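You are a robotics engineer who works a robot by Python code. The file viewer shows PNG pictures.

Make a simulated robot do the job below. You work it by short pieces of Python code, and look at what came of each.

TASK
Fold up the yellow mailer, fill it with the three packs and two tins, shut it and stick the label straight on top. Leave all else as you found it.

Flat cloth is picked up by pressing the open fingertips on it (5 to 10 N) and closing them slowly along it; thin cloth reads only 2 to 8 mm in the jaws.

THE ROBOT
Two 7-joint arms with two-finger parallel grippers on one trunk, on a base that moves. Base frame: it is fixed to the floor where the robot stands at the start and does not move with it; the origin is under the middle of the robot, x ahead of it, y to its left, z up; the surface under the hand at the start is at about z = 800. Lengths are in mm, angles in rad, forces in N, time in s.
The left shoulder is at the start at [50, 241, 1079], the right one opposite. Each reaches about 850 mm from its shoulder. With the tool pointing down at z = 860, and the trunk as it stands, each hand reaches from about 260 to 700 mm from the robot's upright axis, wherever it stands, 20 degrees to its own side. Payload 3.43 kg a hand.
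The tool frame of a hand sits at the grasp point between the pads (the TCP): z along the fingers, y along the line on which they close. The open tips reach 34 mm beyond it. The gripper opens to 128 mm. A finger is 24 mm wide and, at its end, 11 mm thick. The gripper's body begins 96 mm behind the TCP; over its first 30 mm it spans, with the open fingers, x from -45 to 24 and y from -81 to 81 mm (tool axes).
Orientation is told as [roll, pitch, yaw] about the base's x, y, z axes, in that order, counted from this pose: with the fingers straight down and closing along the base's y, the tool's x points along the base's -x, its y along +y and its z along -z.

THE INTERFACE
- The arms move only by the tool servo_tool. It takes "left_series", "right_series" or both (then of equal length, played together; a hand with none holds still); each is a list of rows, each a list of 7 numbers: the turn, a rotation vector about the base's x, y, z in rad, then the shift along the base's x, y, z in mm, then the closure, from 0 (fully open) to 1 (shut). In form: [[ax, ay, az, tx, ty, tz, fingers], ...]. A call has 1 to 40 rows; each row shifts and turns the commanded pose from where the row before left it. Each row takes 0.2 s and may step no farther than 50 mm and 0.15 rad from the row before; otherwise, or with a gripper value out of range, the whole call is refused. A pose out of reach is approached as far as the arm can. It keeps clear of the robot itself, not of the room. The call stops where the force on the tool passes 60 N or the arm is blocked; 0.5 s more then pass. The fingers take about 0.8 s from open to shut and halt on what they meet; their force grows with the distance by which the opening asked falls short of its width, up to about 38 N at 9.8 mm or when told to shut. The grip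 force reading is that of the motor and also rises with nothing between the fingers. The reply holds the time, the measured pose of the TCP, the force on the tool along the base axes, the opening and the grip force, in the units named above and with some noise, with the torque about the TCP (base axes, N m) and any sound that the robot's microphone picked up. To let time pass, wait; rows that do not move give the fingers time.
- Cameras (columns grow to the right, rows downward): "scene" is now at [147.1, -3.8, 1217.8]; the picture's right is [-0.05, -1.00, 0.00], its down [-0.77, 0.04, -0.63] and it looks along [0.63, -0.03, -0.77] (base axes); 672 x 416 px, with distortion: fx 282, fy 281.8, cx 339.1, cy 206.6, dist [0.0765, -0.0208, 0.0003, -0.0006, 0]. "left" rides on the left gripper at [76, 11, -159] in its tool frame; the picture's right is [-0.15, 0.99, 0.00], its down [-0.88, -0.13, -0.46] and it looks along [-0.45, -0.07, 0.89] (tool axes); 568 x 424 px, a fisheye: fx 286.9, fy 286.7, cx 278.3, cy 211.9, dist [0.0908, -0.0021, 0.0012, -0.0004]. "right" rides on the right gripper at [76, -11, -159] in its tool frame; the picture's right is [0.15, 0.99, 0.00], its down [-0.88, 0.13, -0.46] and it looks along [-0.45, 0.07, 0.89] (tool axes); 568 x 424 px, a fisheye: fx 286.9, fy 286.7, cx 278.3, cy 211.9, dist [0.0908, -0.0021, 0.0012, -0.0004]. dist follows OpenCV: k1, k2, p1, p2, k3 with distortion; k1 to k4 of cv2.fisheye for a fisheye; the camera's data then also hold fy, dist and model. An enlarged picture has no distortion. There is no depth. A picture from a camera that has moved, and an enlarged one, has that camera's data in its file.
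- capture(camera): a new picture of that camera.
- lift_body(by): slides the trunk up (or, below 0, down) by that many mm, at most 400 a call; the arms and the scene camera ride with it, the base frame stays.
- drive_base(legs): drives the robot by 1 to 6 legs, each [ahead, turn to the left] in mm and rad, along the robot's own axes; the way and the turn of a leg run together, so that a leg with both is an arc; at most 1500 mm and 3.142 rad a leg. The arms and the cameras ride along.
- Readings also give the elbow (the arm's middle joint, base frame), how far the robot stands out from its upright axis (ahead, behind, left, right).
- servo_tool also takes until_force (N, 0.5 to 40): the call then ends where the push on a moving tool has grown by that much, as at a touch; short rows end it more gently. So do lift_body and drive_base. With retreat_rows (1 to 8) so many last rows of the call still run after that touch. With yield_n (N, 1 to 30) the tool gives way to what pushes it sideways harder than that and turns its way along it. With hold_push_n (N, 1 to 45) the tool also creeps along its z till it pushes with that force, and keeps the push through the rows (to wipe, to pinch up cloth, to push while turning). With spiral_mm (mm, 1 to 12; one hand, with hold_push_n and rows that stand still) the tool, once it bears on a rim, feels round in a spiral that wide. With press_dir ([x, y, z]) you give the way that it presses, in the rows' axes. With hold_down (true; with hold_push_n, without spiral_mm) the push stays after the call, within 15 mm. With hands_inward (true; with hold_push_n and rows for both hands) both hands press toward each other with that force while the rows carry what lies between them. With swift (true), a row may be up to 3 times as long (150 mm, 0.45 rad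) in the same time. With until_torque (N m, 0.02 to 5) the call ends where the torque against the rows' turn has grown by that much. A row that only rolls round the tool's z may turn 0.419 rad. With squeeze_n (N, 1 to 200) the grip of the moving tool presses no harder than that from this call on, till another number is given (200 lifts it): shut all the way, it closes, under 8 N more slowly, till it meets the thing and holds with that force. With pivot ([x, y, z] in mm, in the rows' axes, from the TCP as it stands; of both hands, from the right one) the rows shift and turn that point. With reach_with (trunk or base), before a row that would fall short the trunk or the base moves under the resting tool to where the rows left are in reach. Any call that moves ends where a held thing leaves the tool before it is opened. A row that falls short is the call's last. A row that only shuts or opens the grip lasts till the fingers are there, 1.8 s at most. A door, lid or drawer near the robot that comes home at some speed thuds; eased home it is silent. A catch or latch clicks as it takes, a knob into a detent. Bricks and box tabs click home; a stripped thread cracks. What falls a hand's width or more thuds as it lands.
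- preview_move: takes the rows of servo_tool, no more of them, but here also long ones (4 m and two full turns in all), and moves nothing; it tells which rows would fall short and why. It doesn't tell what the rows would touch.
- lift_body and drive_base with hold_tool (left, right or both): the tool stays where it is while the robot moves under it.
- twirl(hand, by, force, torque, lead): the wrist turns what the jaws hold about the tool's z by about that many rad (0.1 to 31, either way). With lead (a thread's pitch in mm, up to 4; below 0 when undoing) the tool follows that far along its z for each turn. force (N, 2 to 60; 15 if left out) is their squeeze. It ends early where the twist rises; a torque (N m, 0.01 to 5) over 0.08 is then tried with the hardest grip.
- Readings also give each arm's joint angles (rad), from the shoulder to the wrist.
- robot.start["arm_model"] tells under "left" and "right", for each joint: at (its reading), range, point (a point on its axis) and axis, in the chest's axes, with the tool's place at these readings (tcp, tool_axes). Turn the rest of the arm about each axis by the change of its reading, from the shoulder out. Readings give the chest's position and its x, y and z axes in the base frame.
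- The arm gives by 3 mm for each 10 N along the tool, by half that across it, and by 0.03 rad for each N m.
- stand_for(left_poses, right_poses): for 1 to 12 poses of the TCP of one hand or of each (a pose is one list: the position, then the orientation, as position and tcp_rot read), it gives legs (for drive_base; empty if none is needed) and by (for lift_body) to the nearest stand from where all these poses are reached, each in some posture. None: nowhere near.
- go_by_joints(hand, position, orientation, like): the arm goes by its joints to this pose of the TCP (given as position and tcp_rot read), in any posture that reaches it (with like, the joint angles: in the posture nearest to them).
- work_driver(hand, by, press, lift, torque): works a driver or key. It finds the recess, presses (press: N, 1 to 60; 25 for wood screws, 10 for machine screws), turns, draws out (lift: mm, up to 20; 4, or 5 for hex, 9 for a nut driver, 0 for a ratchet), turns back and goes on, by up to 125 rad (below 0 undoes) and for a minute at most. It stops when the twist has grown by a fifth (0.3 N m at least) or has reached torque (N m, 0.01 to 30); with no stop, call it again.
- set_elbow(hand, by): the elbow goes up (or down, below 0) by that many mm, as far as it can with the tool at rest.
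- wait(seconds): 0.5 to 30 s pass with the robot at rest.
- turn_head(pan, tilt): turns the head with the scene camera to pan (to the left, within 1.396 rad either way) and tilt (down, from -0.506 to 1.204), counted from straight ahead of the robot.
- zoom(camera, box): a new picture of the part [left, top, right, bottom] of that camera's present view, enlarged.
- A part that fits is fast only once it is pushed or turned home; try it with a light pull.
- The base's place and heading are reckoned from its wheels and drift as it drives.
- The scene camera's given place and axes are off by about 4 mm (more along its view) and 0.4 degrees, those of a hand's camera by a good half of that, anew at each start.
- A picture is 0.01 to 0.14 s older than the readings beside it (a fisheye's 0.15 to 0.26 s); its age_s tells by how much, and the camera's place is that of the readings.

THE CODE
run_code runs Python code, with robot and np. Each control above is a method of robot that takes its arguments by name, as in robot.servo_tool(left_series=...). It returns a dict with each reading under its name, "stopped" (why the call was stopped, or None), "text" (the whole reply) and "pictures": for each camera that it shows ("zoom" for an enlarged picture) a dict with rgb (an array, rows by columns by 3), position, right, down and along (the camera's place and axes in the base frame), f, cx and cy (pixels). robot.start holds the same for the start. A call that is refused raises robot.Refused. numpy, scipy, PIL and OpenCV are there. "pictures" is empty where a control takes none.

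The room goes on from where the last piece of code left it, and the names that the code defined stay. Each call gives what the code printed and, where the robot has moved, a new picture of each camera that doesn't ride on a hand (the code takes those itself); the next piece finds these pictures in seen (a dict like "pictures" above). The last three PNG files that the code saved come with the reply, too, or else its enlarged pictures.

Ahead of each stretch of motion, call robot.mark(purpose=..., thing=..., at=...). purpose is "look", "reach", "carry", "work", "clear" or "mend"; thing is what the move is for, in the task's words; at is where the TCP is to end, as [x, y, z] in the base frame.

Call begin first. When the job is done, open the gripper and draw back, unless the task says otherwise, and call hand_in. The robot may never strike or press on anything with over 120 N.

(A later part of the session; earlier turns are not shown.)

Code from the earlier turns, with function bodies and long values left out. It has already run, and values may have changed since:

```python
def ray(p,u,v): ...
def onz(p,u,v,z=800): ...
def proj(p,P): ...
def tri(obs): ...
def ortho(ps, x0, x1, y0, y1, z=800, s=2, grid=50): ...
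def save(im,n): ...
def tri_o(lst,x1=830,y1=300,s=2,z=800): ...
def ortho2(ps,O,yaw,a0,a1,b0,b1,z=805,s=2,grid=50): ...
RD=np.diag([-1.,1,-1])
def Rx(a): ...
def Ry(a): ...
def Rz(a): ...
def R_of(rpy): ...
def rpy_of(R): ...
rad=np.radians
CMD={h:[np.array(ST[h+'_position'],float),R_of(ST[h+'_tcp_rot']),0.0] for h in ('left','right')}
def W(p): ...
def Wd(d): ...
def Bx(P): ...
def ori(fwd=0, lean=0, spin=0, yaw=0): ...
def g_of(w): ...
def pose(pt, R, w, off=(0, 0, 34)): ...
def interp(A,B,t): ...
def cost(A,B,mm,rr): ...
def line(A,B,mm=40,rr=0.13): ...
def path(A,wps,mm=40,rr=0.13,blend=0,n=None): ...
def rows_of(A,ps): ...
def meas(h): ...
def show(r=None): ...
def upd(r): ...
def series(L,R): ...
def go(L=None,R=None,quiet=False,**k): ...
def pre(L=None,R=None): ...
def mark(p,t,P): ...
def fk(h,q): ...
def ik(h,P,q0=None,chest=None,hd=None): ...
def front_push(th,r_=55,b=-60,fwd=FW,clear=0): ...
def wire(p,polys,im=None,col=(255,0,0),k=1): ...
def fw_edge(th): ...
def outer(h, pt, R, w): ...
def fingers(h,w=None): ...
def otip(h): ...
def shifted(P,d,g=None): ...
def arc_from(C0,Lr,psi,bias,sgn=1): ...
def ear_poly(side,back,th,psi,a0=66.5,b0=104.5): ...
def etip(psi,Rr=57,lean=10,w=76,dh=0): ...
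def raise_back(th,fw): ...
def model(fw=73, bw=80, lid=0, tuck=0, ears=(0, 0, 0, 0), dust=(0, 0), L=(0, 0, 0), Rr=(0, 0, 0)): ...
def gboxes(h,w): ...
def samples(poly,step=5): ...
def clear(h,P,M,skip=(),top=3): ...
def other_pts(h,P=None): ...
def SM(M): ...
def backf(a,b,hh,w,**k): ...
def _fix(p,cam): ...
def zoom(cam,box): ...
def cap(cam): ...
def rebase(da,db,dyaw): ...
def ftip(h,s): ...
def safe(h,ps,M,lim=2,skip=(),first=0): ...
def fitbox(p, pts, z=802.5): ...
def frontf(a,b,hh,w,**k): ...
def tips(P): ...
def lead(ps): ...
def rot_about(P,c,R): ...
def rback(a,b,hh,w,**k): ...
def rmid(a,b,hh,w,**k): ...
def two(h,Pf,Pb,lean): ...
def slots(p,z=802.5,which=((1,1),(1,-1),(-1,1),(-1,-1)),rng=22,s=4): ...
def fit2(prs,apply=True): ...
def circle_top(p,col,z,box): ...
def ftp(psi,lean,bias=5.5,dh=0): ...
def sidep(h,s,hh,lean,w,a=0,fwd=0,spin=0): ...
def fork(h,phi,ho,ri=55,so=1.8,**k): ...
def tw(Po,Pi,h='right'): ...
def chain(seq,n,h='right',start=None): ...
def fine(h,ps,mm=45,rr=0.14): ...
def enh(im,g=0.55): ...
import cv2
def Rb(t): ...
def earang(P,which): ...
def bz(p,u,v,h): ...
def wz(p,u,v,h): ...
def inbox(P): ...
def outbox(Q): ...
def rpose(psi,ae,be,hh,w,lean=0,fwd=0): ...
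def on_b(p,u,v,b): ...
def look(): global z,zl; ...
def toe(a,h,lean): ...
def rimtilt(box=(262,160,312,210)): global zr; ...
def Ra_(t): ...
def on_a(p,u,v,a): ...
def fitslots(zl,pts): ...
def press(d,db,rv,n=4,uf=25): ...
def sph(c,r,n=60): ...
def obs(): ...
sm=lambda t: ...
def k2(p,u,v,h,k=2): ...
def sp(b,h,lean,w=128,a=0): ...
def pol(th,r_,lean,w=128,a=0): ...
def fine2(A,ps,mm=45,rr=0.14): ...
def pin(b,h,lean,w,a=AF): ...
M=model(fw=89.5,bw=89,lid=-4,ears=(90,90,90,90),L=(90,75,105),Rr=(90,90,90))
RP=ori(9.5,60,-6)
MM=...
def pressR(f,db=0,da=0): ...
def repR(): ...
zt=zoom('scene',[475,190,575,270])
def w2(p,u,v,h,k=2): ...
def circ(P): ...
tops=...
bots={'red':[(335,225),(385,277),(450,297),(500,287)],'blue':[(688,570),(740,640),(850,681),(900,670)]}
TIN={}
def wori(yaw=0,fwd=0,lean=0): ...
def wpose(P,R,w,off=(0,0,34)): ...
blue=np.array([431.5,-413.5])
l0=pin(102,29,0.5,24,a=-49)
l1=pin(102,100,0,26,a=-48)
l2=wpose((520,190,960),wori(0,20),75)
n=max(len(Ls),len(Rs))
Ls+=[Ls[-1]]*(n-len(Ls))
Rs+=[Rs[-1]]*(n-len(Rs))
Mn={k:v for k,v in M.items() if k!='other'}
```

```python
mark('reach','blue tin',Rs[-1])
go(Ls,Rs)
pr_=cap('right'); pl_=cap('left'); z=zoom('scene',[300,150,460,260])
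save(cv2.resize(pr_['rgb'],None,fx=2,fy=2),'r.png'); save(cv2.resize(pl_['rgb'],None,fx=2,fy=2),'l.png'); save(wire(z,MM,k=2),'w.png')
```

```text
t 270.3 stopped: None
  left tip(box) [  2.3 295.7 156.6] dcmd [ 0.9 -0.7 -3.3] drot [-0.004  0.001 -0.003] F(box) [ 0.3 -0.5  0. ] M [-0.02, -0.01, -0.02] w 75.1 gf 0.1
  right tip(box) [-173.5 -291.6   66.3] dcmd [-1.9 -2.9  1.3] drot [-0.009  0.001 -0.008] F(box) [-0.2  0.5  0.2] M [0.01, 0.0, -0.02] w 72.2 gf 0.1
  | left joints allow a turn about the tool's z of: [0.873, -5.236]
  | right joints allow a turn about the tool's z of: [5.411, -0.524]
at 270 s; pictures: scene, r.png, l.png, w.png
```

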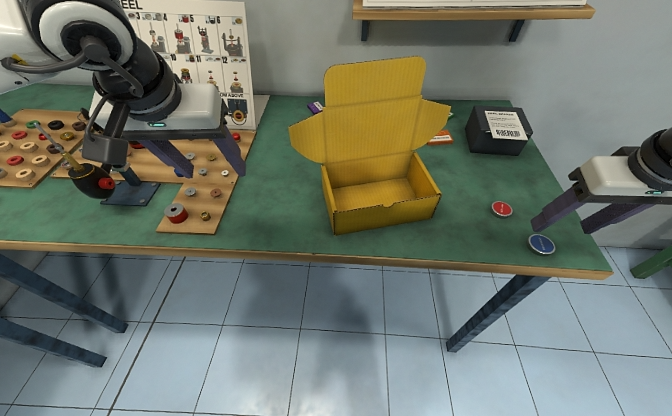

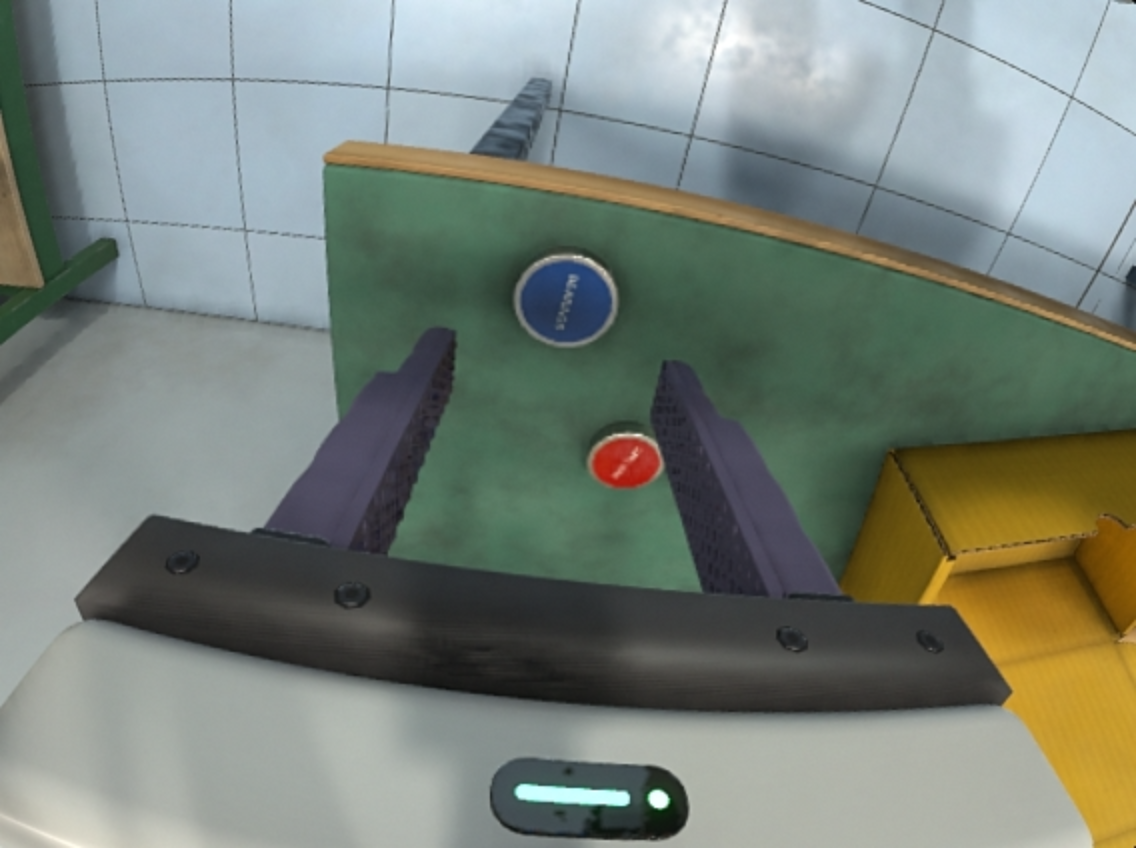

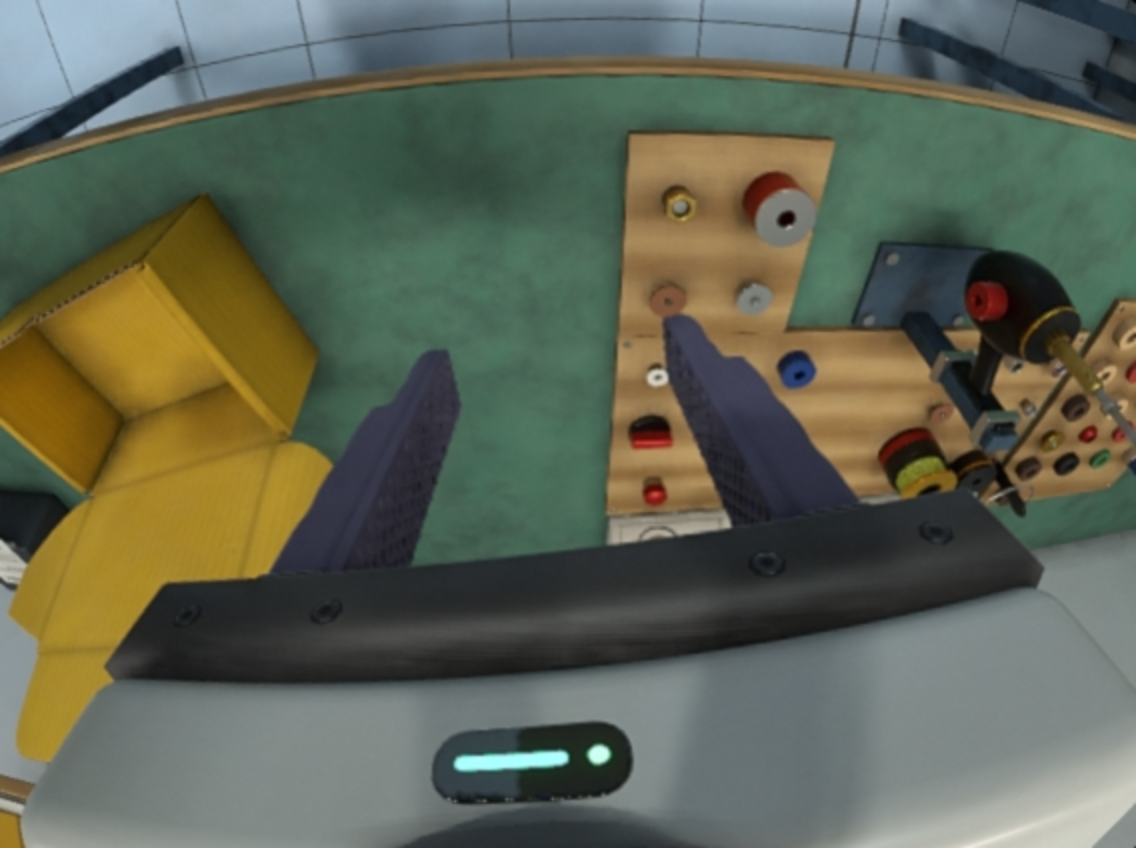

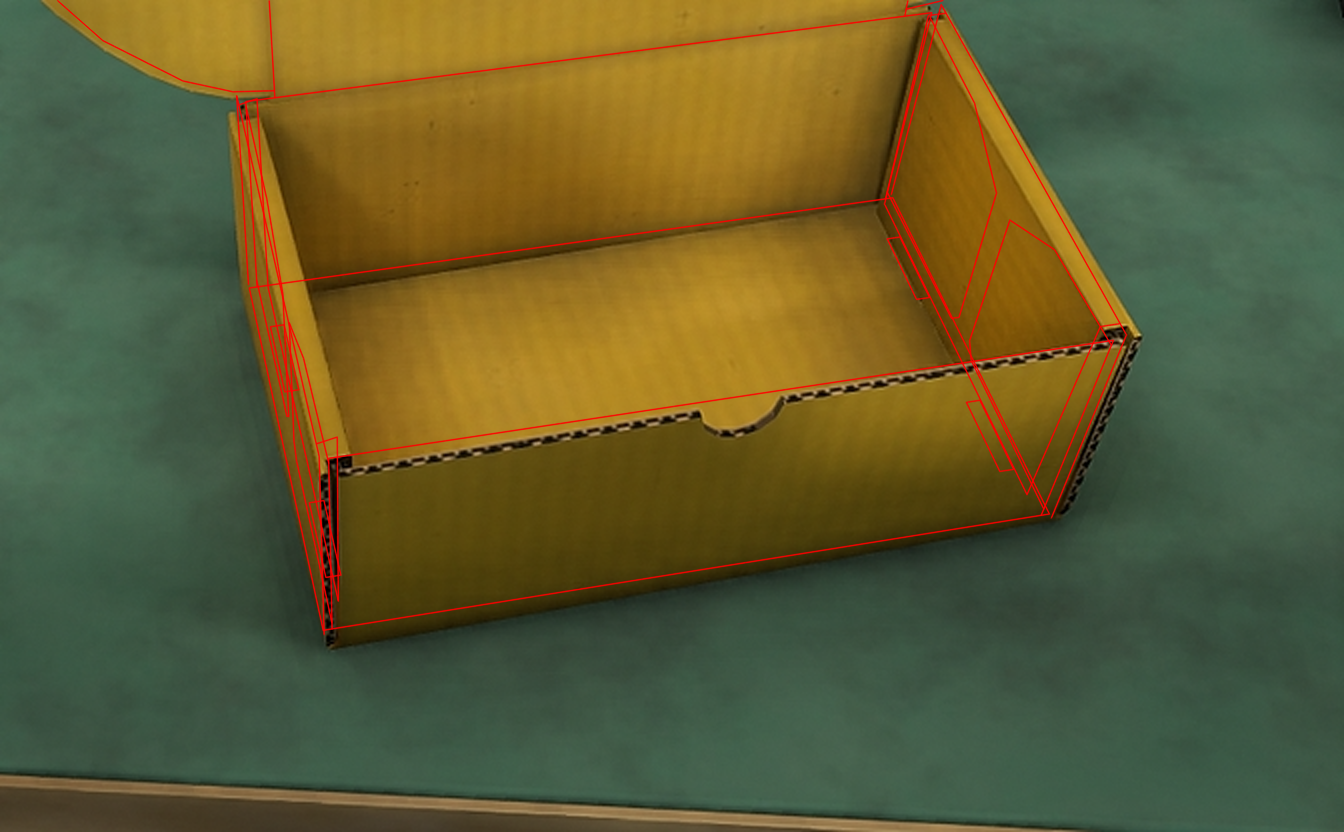

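```python
zr=zoom('right',[230,100,360,260])
def blob(p,col):
    im=p['rgb'].astype(float); r_,g_,b_=im[...,0],im[...,1],im[...,2]
    m=((r_>2*g_)&(r_>90)) if col=='r' else ((b_>1.6*r_)&(b_>1.25*g_)&(b_>70))
    cs,_=cv2.findContours(m.astype(np.uint8),cv2.RETR_EXTERNAL,cv2.CHAIN_APPROX_NONE); c=max(cs,key=cv2.contourArea)[:,0,:]
    return c[::6].astype(float)
for col in 'br':
    c1=blob(zr,col); c2=blob(zt,col)
    for h in (8,11,14,17):
        a=circ([wz(zr,u,v,h) for u,v in c1]); b=circ([wz(zt,u,v,h) for u,v in c2]); print(col,h,a[0].round(1),round(a[1],1),round(a[2],1),b[0].round(1),round(b[1],1))
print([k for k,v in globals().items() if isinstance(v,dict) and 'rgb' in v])
za=zoom('scene',[420,85,540,165]); zb=zoom('scene',[295,90,345,125])
save(cv2.resize(za['rgb'],None,fx=2,fy=2,interpolation=cv2.INTER_CUBIC),'a.png'); save(zb['rgb'],'b.png'); save(cv2.resize(robot.start['pictures']['scene']['rgb'],None,fx=2.5,fy=2.5,interpolation=cv2.INTER_CUBIC),'c.png')
```

```text
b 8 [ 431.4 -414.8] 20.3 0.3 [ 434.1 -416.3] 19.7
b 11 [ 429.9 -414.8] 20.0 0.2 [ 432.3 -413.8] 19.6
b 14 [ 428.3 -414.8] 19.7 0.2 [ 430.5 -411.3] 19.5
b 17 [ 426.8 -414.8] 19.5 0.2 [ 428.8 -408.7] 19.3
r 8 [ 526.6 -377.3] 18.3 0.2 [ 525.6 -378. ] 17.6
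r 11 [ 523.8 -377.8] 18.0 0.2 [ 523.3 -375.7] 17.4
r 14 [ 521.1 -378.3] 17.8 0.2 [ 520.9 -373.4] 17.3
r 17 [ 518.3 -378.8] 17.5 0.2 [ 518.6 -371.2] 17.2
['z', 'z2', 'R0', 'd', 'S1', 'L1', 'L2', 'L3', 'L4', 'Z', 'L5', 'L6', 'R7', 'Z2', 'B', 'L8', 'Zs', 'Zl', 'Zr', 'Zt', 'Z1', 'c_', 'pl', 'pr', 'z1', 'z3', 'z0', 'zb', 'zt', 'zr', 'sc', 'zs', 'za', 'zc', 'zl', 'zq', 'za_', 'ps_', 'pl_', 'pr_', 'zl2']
at 270 s; pictures: a.png, b.png, c.png
```

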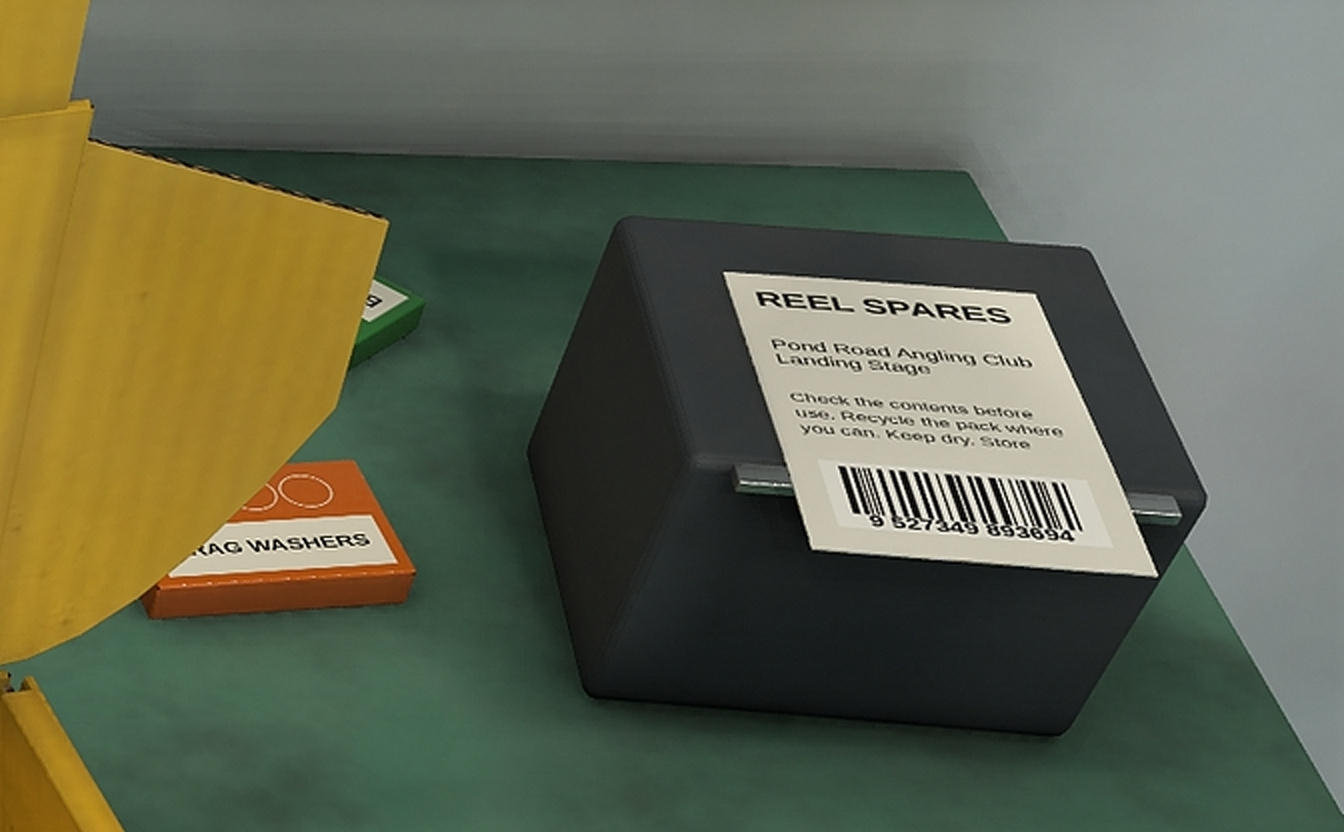

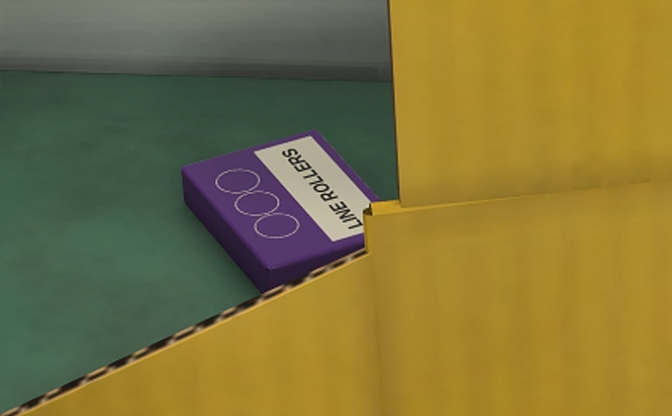

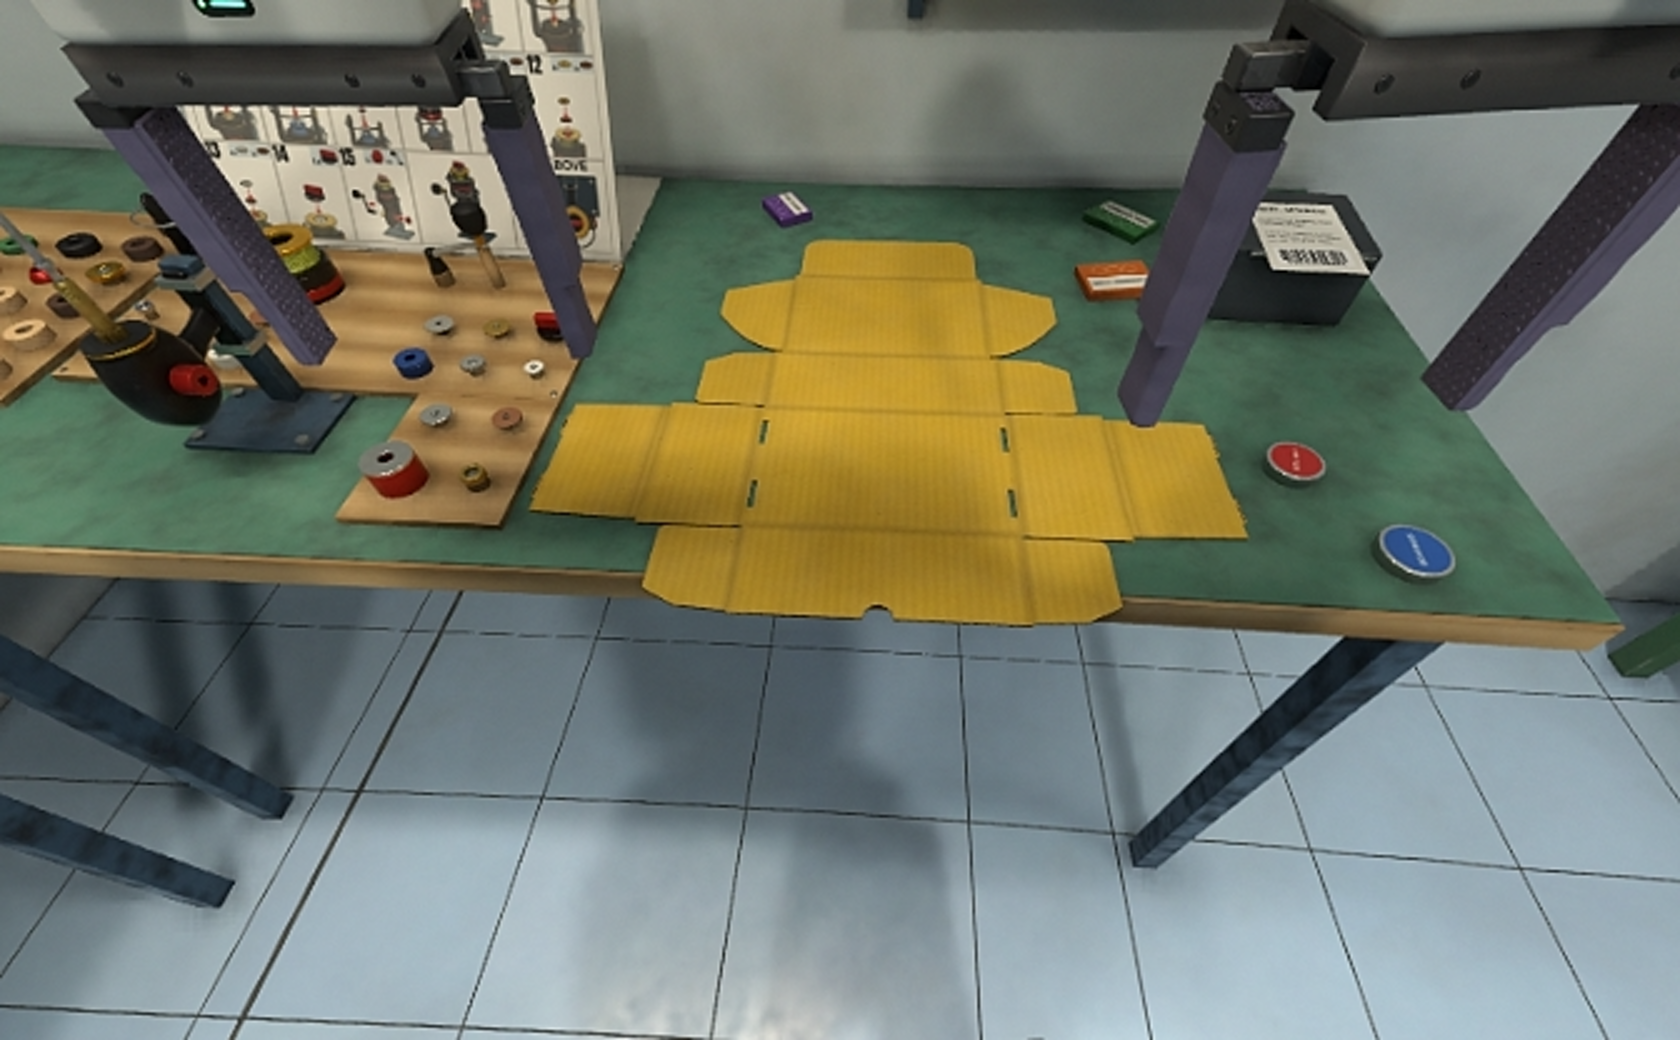

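```python
def hgt(p,top,bot,k):
    B=w2(p,*bot,0,k); hs=np.arange(4,30,0.25); e=[np.linalg.norm(w2(p,*top,h,k)[:2]-B[:2]) for h in hs]; return hs[np.argmin(e)],round(min(e),1)
def rect(p,c,h,k):
    A,B,C=[w2(p,*uv,h,k)[:2] for uv in c]; u=A-B; v=C-B
    print('centre',((A+C)/2).round(1),'side1',round(np.linalg.norm(u),1),round(np.degrees(np.arctan2(u[1],u[0])),1),'side2',round(np.linalg.norm(v),1),round(np.degrees(np.arctan2(v[1],v[0])),1))
print(hgt(za,(157,586),(150,618),2),hgt(za,(416,571),(408,602),2),hgt(zb,(182,167),(184,203),1),hgt(za,(426,300),(419,328),2))
rect(za,[(157,586),(416,571),(357,460)],12,2)
rect(zb,[(318,130),(182,167),(270,268)],13,1)
S0=_fix(robot.start['pictures']['scene'],'scene')
rect(S0,[(1083,213),(1135,234),(1160,219)],12,2.5)
print(w2(za,426,300,12))
# dispenser and label
print(hgt(za,(695,460),(590,698),2))
for nm,uv in (('base FL',(590,698)),('base FR',(1063,736)),('base BL',(528,455))): print(nm,w2(za,*uv,0).round(1))
B=w2(za,586,698,0); hs=np.arange(40,130,0.5); e=[np.linalg.norm(w2(za,692,456,h)[:2]-B[:2]) for h in hs]; print(hs[np.argmin(e)],min(e))
```

```text
(np.float64(10.25), np.float64(0.6)) (np.float64(9.75), np.float64(0.9)) (np.float64(10.25), np.float64(0.4)) (np.float64(9.0), np.float64(0.8))
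centre [ 782.5 -307.9] side1 69.1 92.4 side2 48.2 1.7
centre [944.8  26.8] side1 38.8 -65.4 side2 53.0 -154.2
centre [ 897.6 -343.8] side1 65.1 42.3 side2 45.6 -51.6
[ 882.49308608 -383.66405609  812.        ]
(np.float64(29.75), np.float64(68.8))
base FL [ 721.6 -380.4  800. ]
base FR [ 701.2 -494.9  800. ]
base BL [ 824.4 -398.3  800. ]
73.5 0.835997113087071
at 270 s; pictures: none, as the robot has not moved
```

```python
blue=np.array([430.6,-414.6]); red=np.array([524.5,-377.4])
Rt=wori(-0.1,12)
G=wpose((*blue,802.5),Rt,62)
Rs=path(CMD['right'],[wpose((*blue,815),Rt,64)],mm=30)+[G,G,[G[0],G[1],1.0]]
mark('reach','blue tin',G)
go(R=Rs,squeeze_n=20)
zr=zoom('right',[220,110,340,230]); save(zr['rgb'],'r.png')
```

```text
t 272.4 stopped: None
  left tip(box) [  2.3 295.7 156.3] dcmd [ 1.  -0.9 -3.6] drot [-0.002  0.003 -0.003] F(box) [0.  0.1 0.4] M [0.0, 0.02, 0.01] w 75.1 gf 0.0
  right tip(box) [-174.9 -292.6    2.5] dcmd [-2.2 -2.8  0. ] drot [-0.014  0.004 -0.008] F(box) [ 0.4 -1.   2.8] M [-0.01, 0.0, -0.01] w 44.4 gf 17.4
  | right joints allow a turn about the tool's z of: [5.411, -0.524]
at 272 s; pictures: scene, r.png
```

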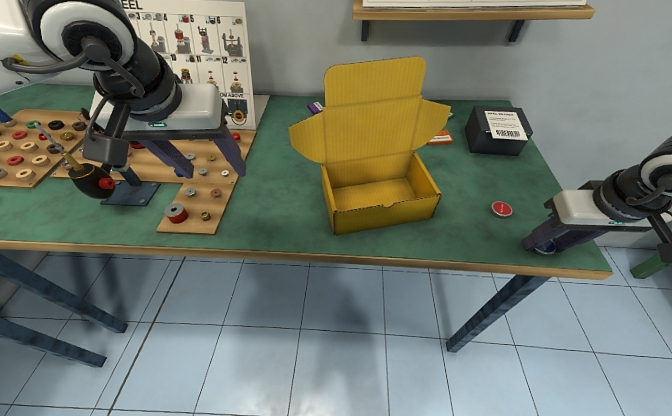

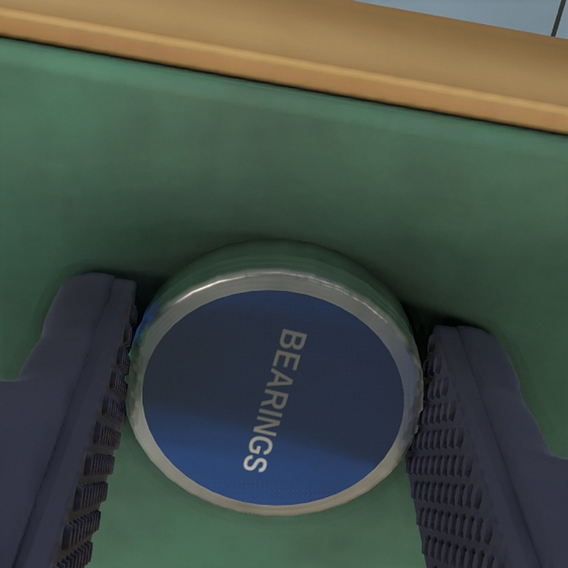

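```python
rebase(-1,-2,0)
M=model(fw=89.5,bw=89,lid=-4,ears=(90,90,90,90),L=(90,90,90),Rr=(90,90,90)); M.update(obs())
Rb_=ori(12,0,0)
def carry(h,A,wps,**k): return path(A,wps,mm=k.get('mm',42),rr=0.12,blend=k.get('blend',30))
PL=pose((-16,32,5.3),Rb_,0)
up=shifted(CMD['right'],(0,0,55))
Rs=carry('right',CMD['right'],[up,pose((-50,-140,118),ori(12,0,-4),0),pose((-16,32,118),Rb_,0),pose((-16,32,22),Rb_,0)])+[pose((-16,32,10),Rb_,0),PL]
chk=[[p[0],p[1],g_of(46)] for p in Rs]
print([tips(p) for p in Rs])
if safe('right',chk,M,lim=8,skip=('base',)):
    mark('carry','blue tin',PL)
    go(R=Rs)
    zr=zoom('right',[170,70,400,260]); save(cv2.resize(zr['rgb'],None,fx=1.5,fy=1.5),'r.png')
```

```text
[[[-171.0, -286.0, 41.0], [-171.0, -286.0, 41.0]], [[-153.0, -265.0, 67.0], [-153.0, -265.0, 67.0]], [[-129.0, -236.0, 78.0], [-129.0, -236.0, 78.0]], [[-106.0, -208.0, 90.0], [-106.0, -208.0, 90.0]], [[-82.0, -179.0, 102.0], [-82.0, -179.0, 102.0]], [[-59.0, -149.0, 113.0], [-59.0, -149.0, 113.0]], [[-45.0, -114.0, 118.0], [-45.0, -114.0, 118.0]], [[-37.0, -75.0, 118.0], [-37.0, -75.0, 118.0]], [[-30.0, -37.0, 118.0], [-30.0, -37.0, 118.0]], [[-22.0, 1.0, 118.0], [-22.0, 1.0, 118.0]], [[-16.0, 31.0, 100.0], [-16.0, 31.0, 100.0]], [[-16.0, 32.0, 61.0], [-16.0, 32.0, 61.0]], [[-16.0, 32.0, 22.0], [-16.0, 32.0, 22.0]], [[-16.0, 32.0, 10.0], [-16.0, 32.0, 10.0]], [[-16.0, 32.0, 5.0], [-16.0, 32.0, 5.0]]]
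[(162, 'o-1', 'rail'), (142, 'o-1', 'fin+'), (107, 'o-1', 'tip+'), (72, 'o-1', 'tip+'), (44, 'o-1', 'tip+'), (31, 'i-1', 'tip+'), (37, 'i-1', 'tip+'), (34, 'i-1', 'tip-'), (44, 'f', 'tip-'), (49, 'f', 'tip+'), (43, 'f', 'tip+'), (34, 'f', 'tip+'), (26, 'f', 'fin+'), (23, 'f', 'fin+'), (22, 'f', 'fin+')]
every row is in reach
t 275.7 stopped: None
  left tip(box) [  3.2 297.6 156.5] dcmd [ 0.9 -0.9 -3.4] drot [-0.002  0.003 -0.003] F(box) [0.  0.3 0.8] M [-0.02, -0.02, 0.01] w 75.1 gf 0.0
  right tip(box) [-18.5  30.5   5.7] dcmd [-2.6 -1.   0.3] drot [-0.011 -0.006 -0.008] F(box) [ 0.8 -0.5  2.3] M [-0.07, -0.02, 0.0] w 44.4 gf 17.6
  | right joints allow a turn about the tool's z of: [5.585, -0.873]
at 276 s; pictures: scene, r.png
```

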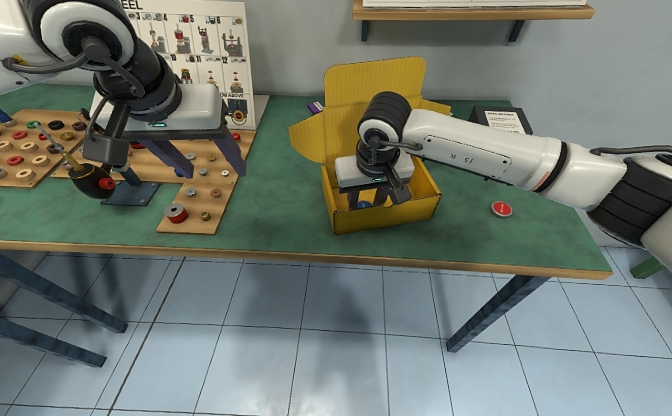

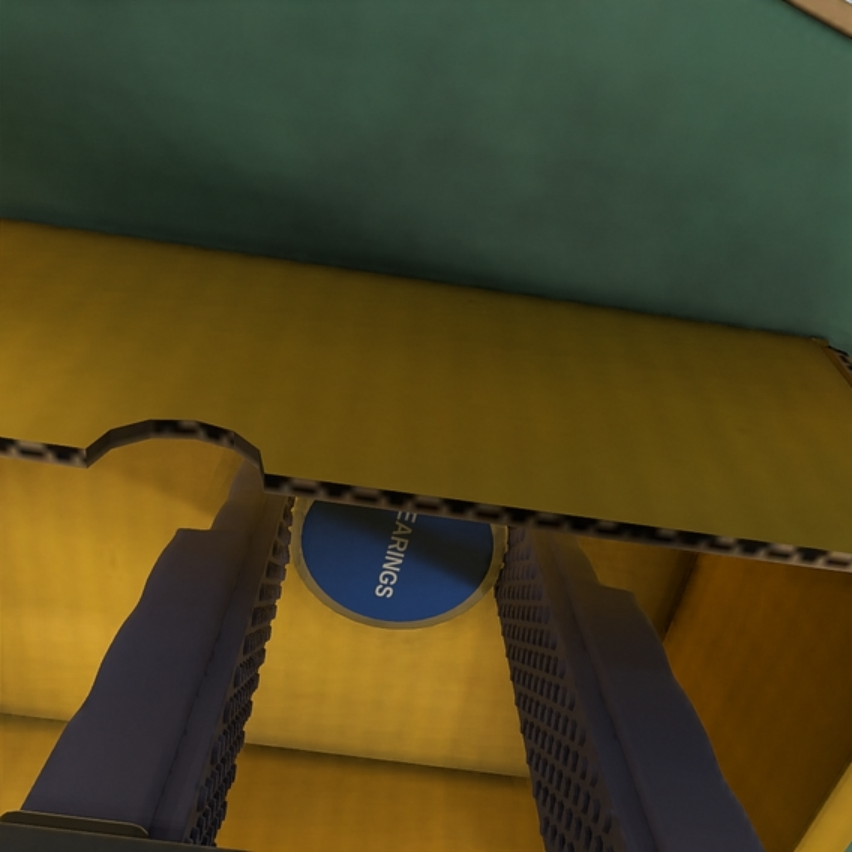

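```python
o=[PL[0],PL[1],g_of(58)]
G=wpose((red[0]+1.5,red[1]+2,802.6),wori(0.0,12),58)
Rs=[o]+carry('right',o,[pose((-16,32,108),Rb_,58),pose((-45,-175,112),ori(12,0,-4),58),wpose((red[0]+1.5,red[1]+2,860),wori(0,12),58),wpose((red[0]+1.5,red[1]+2,816),wori(0,12),58)])+[G,G,[G[0],G[1],1.0]]
print([tips(p) for p in Rs])
if safe('right',Rs,M,lim=8,skip=('base',)):
    mark('clear','blue tin',pose((-16,32,108),Rb_,58)); 
    go(R=Rs[:1],quiet=True)
    mark('reach','red tin',G)
    go(R=Rs[1:])
    zr=zoom('right',[220,110,340,230]); save(zr['rgb'],'r.png')
```

```text
[[[-16.0, 3.0, 5.0], [-16.0, 61.0, 5.0]], [[-16.0, 3.0, 46.0], [-16.0, 61.0, 46.0]], [[-16.0, 2.0, 86.0], [-16.0, 60.0, 86.0]], [[-20.0, -26.0, 108.0], [-20.0, 32.0, 109.0]], [[-26.0, -66.0, 109.0], [-25.0, -8.0, 109.0]], [[-32.0, -105.0, 110.0], [-30.0, -47.0, 110.0]], [[-38.0, -145.0, 111.0], [-35.0, -87.0, 111.0]], [[-44.0, -185.0, 111.0], [-41.0, -127.0, 111.0]], [[-53.0, -223.0, 100.0], [-48.0, -165.0, 101.0]], [[-64.0, -257.0, 80.0], [-58.0, -199.0, 81.0]], [[-74.0, -286.0, 55.0], [-66.0, -229.0, 55.0]], [[-76.0, -291.0, 16.0], [-67.0, -233.0, 16.0]], [[-76.0, -291.0, 3.0], [-67.0, -233.0, 3.0]], [[-76.0, -291.0, 3.0], [-67.0, -233.0, 3.0]], [[-72.0, -262.0, 3.0], [-72.0, -262.0, 3.0]]]
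[(21, 'i1', 'fin+'), (25, 'i1', 'fin+'), (33, 'fe1', 'tip+'), (44, 'f', 'tip+'), (39, 'i-1', 'tip-'), (26, 'i-1', 'tip-'), (34, 'i-1', 'tip+'), (29, 'i-1', 'tip+'), (49, 'i-1', 'tip+'), (79, 'i-1', 'tip+'), (102, 'o-1', 'fin+'), (96, 'o-1', 'rail'), (88, 'o-1', 'rail'), (88, 'o-1', 'rail'), (88, 'o-1', 'rail')]
every row is in reach
t 280.7 stopped: None
  left tip(box) [  3.3 297.6 156.3] dcmd [ 1.  -0.9 -3.6] drot [-0.004  0.003 -0.003] F(box) [-0.  -0.3 -0.7] M [-0.01, -0.04, 0.02] w 75.1 gf 0.1
  right tip(box) [ -74.6 -265.4    1.6] dcmd [-3.1 -3.2 -1.1] drot [-0.006 -0.002 -0.001] F(box) [1.4 0.6 3.1] M [0.1, 0.02, 0.0] w 40.2 gf 16.9
  | right joints allow a turn about the tool's z of: [6.109, -0.349]
at 281 s; pictures: scene, r.png
```

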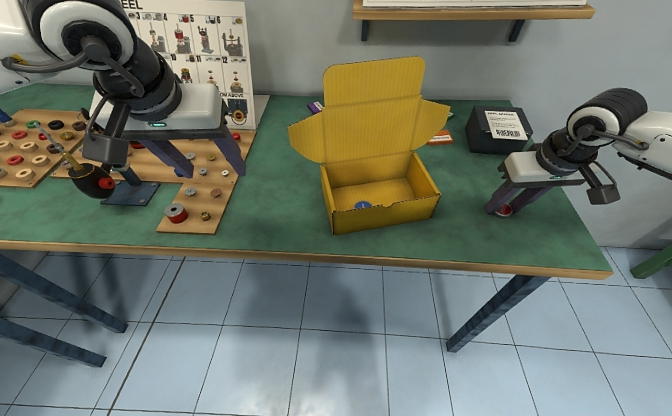

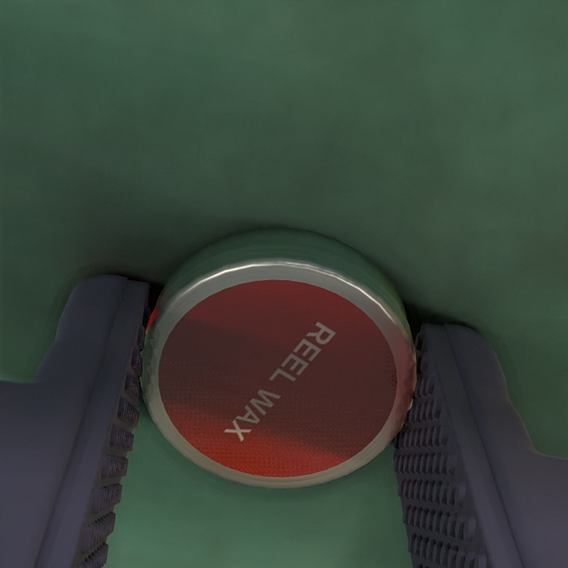

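```python
sc=cap('scene'); z=zoom('scene',[300,150,460,260]); MM=[v for k,v in M.items() if isinstance(v,list) and 'e' not in k[1:2]]
save(wire(z,MM,k=2),'w.png'); save(cv2.resize(sc['rgb'],None,fx=2.5,fy=2.5,interpolation=cv2.INTER_CUBIC),'c.png')
pl_=cap('left'); pr_=cap('right'); save(np.hstack([pl_['rgb'],pr_['rgb']]),'h.png')
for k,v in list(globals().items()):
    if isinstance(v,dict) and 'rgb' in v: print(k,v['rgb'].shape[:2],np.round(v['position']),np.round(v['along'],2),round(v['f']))
```

```text
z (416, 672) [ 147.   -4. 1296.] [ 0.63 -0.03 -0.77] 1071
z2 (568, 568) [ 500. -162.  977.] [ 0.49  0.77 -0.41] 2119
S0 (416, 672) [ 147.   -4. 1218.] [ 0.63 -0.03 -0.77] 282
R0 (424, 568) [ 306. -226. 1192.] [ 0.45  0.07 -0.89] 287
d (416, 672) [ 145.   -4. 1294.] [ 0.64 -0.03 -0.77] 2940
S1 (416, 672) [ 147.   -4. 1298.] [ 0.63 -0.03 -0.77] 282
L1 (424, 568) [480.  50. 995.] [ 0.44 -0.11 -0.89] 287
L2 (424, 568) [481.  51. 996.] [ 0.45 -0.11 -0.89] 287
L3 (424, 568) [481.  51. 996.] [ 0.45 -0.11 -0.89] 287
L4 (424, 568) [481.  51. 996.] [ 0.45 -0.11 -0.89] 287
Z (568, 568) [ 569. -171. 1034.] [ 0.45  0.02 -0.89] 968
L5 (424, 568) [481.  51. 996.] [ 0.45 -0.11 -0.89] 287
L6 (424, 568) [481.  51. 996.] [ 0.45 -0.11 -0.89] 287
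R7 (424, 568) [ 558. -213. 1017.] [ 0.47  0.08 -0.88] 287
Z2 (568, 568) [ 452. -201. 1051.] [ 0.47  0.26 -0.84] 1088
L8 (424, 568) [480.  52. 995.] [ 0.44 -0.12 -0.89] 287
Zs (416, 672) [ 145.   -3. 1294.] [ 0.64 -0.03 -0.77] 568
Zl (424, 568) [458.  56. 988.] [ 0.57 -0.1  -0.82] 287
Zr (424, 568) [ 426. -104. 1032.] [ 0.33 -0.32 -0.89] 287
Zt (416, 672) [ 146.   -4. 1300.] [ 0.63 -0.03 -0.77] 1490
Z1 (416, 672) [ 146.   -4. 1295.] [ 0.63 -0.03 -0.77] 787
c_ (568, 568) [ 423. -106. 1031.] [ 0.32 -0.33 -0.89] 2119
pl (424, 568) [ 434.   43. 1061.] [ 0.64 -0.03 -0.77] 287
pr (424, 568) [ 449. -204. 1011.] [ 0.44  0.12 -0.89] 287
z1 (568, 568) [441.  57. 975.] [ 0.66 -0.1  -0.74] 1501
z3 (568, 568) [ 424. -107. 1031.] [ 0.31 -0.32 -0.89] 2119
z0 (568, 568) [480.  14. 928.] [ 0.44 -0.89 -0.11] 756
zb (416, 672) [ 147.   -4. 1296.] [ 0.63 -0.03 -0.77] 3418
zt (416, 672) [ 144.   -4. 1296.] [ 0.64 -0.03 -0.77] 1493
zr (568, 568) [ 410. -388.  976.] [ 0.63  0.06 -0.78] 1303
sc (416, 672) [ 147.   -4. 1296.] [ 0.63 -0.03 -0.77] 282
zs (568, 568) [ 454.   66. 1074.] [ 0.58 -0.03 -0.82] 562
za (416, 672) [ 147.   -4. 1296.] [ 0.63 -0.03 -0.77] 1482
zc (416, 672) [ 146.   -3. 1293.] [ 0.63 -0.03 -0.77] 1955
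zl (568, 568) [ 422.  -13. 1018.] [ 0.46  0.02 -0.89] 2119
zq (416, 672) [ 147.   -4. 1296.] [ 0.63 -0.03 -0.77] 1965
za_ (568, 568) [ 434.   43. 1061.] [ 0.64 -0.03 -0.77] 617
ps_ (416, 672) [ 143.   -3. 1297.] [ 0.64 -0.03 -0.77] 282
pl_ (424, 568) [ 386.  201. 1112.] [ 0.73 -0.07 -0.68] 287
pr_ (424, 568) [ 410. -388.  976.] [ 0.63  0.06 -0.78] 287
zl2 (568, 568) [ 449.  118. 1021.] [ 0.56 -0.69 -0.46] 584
at 281 s; pictures: w.png, c.png, h.png
```

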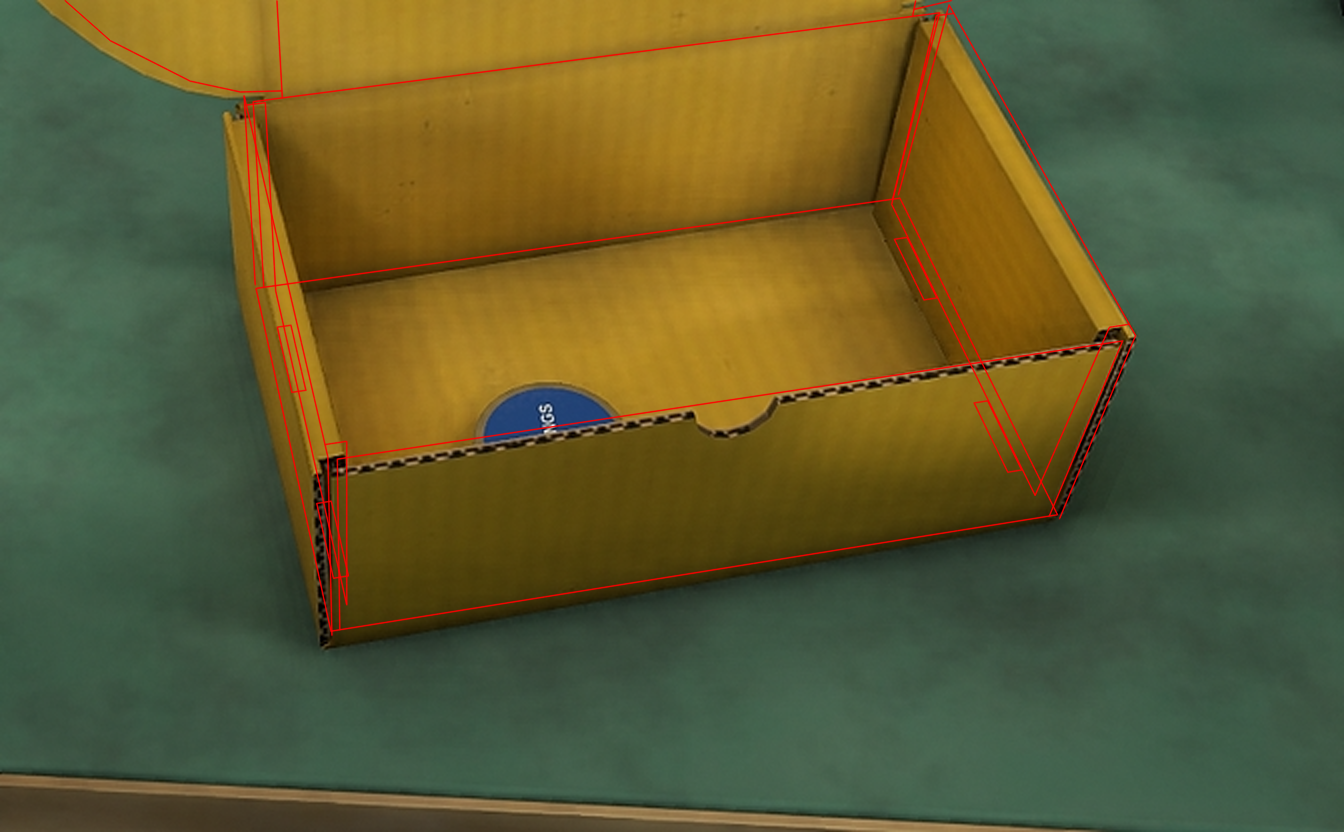

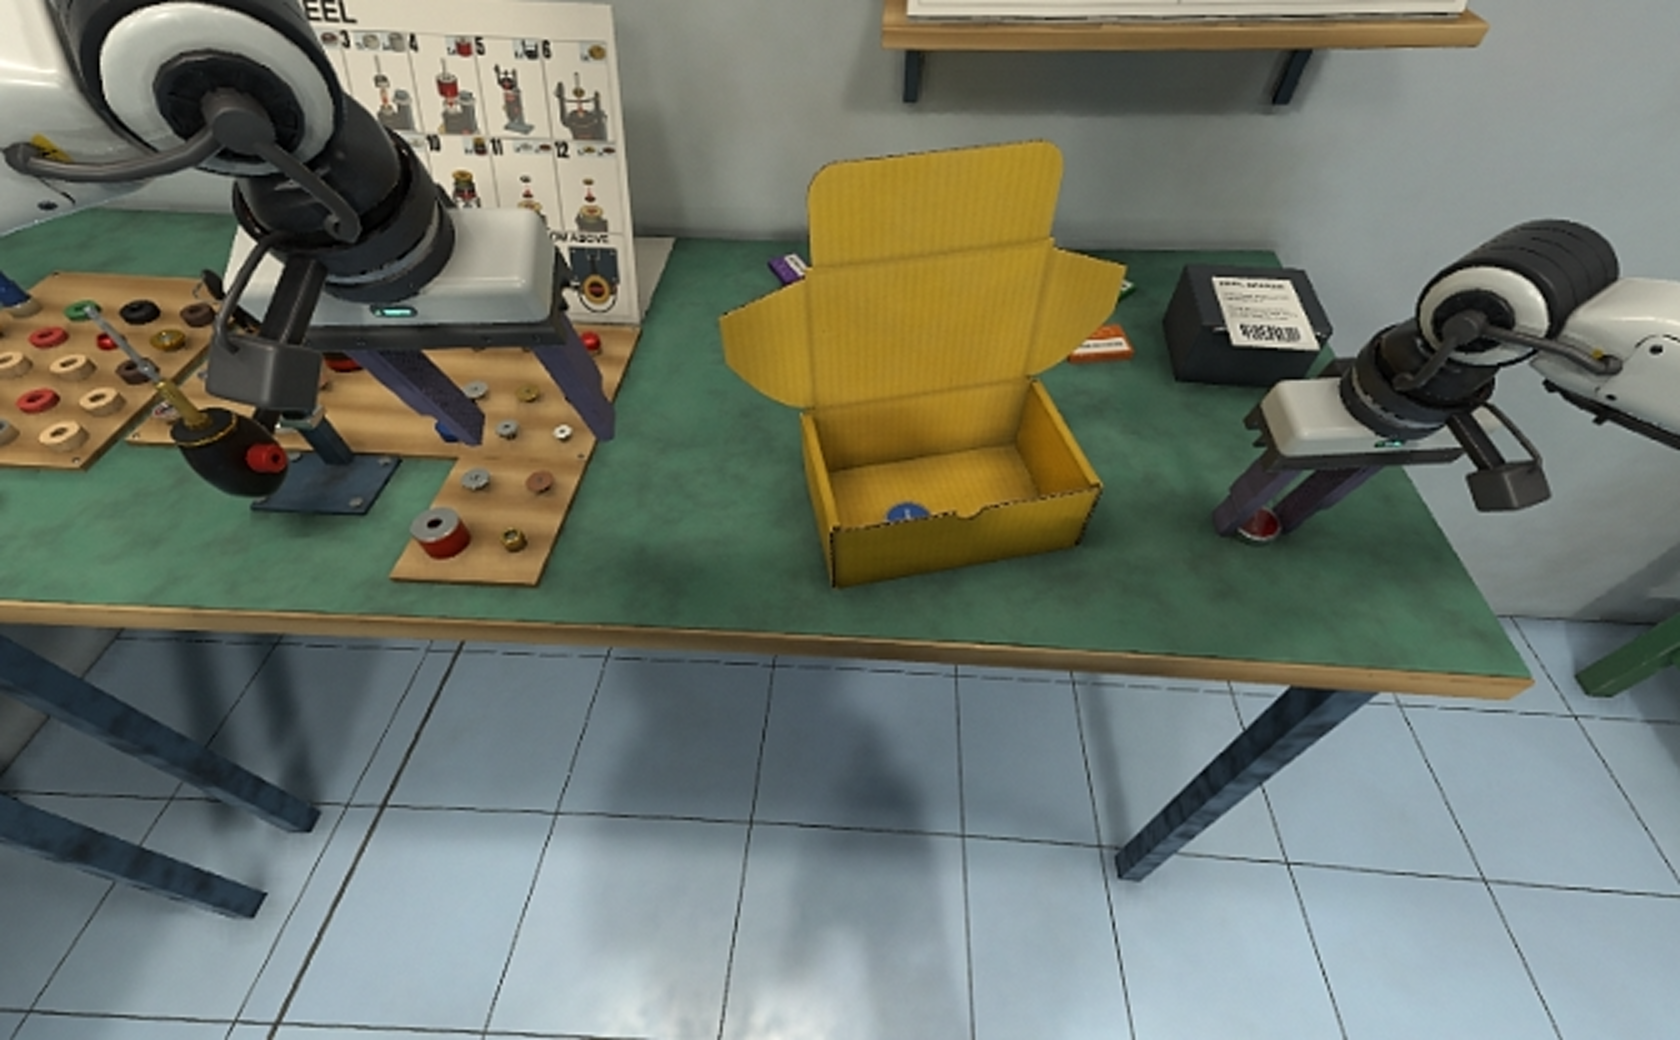

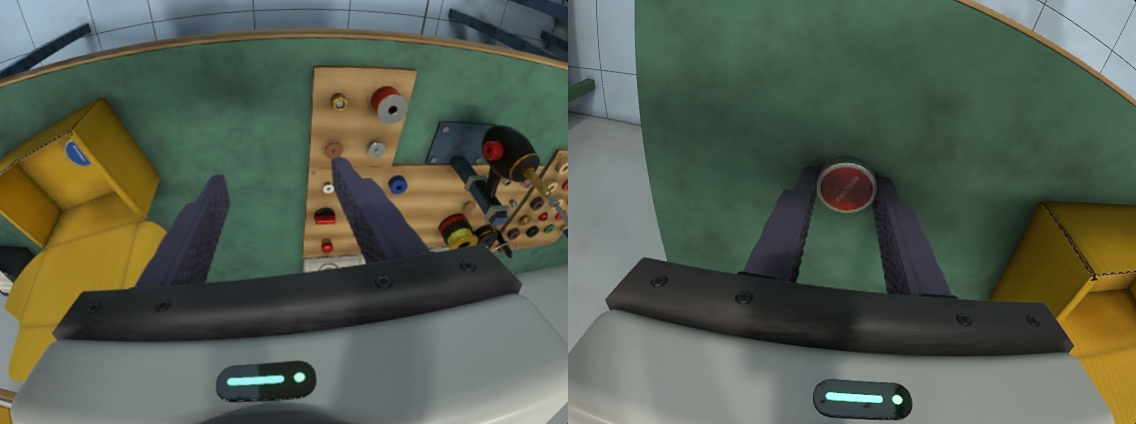

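```python
def r2(p,u,v,k): return ray(p,(u+.5)/k-.5,(v+.5)/k-.5)
E1=w2(sc,200,609,0,2.5);E2=w2(sc,1531,681,0,2.5); ty=np.arctan2(*(E1-E2)[[1,0]])-np.pi/2; print('edge',E1.round(),E2.round(),ty)
ex=np.array([np.cos(ty),np.sin(ty),0]); ey=np.array([-np.sin(ty),np.cos(ty),0])
T=lambda P:np.array([P@ex,P@ey,P[2]]).round()
def onp(u,v,n,c,p=sc,k=2.5):
    o,d=r2(p,u,v,k); return o+d*(c-o@n)/(d@n)
Bk=w2(sc,1276,253,0,2.5); Bk2=w2(sc,700,239,0,2.5); print('back',Bk.round(),Bk2.round(),T(Bk),T(Bk2),'front',T(E1),T(E2))
pb=w2(sc,638,322,10,2.5); pt=onp(610,4,ey,pb@ey); print('poster bottom',pb.round(),'top',pt.round(),T(pb),T(pt),'base back',w2(sc,674,239,3,2.5).round())
for wall in (Bk@ex+5,Bk@ex+40):
    b1=onp(910,102,ex,wall); b2=onp(1282,104,ex,wall); yc=(b1+b2)@ey/2
    xs=np.arange(600,1100,2.); e=[abs((onp(884,48,ex,x)+onp(1478,46,ex,x))@ey/2-yc) for x in xs]; x=xs[np.argmin(e)]
    print('wall',round(wall),'brackets',b1.round(),b2.round(),'shelf front',x,onp(884,48,ex,x).round(),onp(1478,46,ex,x).round())
print('legs',onz(sc,1128/2.5,880/2.5,0).round(),onz(sc,310/2.5,830/2.5,0).round(),onz(sc,255/2.5,915/2.5,0).round())
print(tri([(sc,910/2.5,102/2.5),(S0,916/2.5,17/2.5)]))
```

```text
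edge [485. 491. 800.] [ 374. -516.  800.] -0.10984832603146955
back [ 957. -582.  800.] [1037.  149.  800.] [1015. -474.  800.] [1015.  261.  800.] front [428. 541. 800.] [ 428. -472.  800.]
poster bottom [844. 201. 810.] top [ 989.  185. 1064.] [816. 293. 810.] [ 963.  293. 1064.] base back [1033.  181.  803.]
wall 1020 brackets [1014. -115.  967.] [ 970. -512.  967.] shelf front 818.0 [ 816.  -66. 1082.] [ 766. -518. 1083.]
wall 1055 brackets [1048. -120.  954.] [1003. -533.  954.] shelf front 844.0 [ 842.  -68. 1073.] [ 790. -538. 1075.]
legs [ 417. -477.    0.] [570. 882.   0.] [448. 910.   0.]
(array([1014.22099314, -116.40581959,  965.99816033]), [0.3, 0.3])
at 281 s; pictures: none, as the robot has not moved
```

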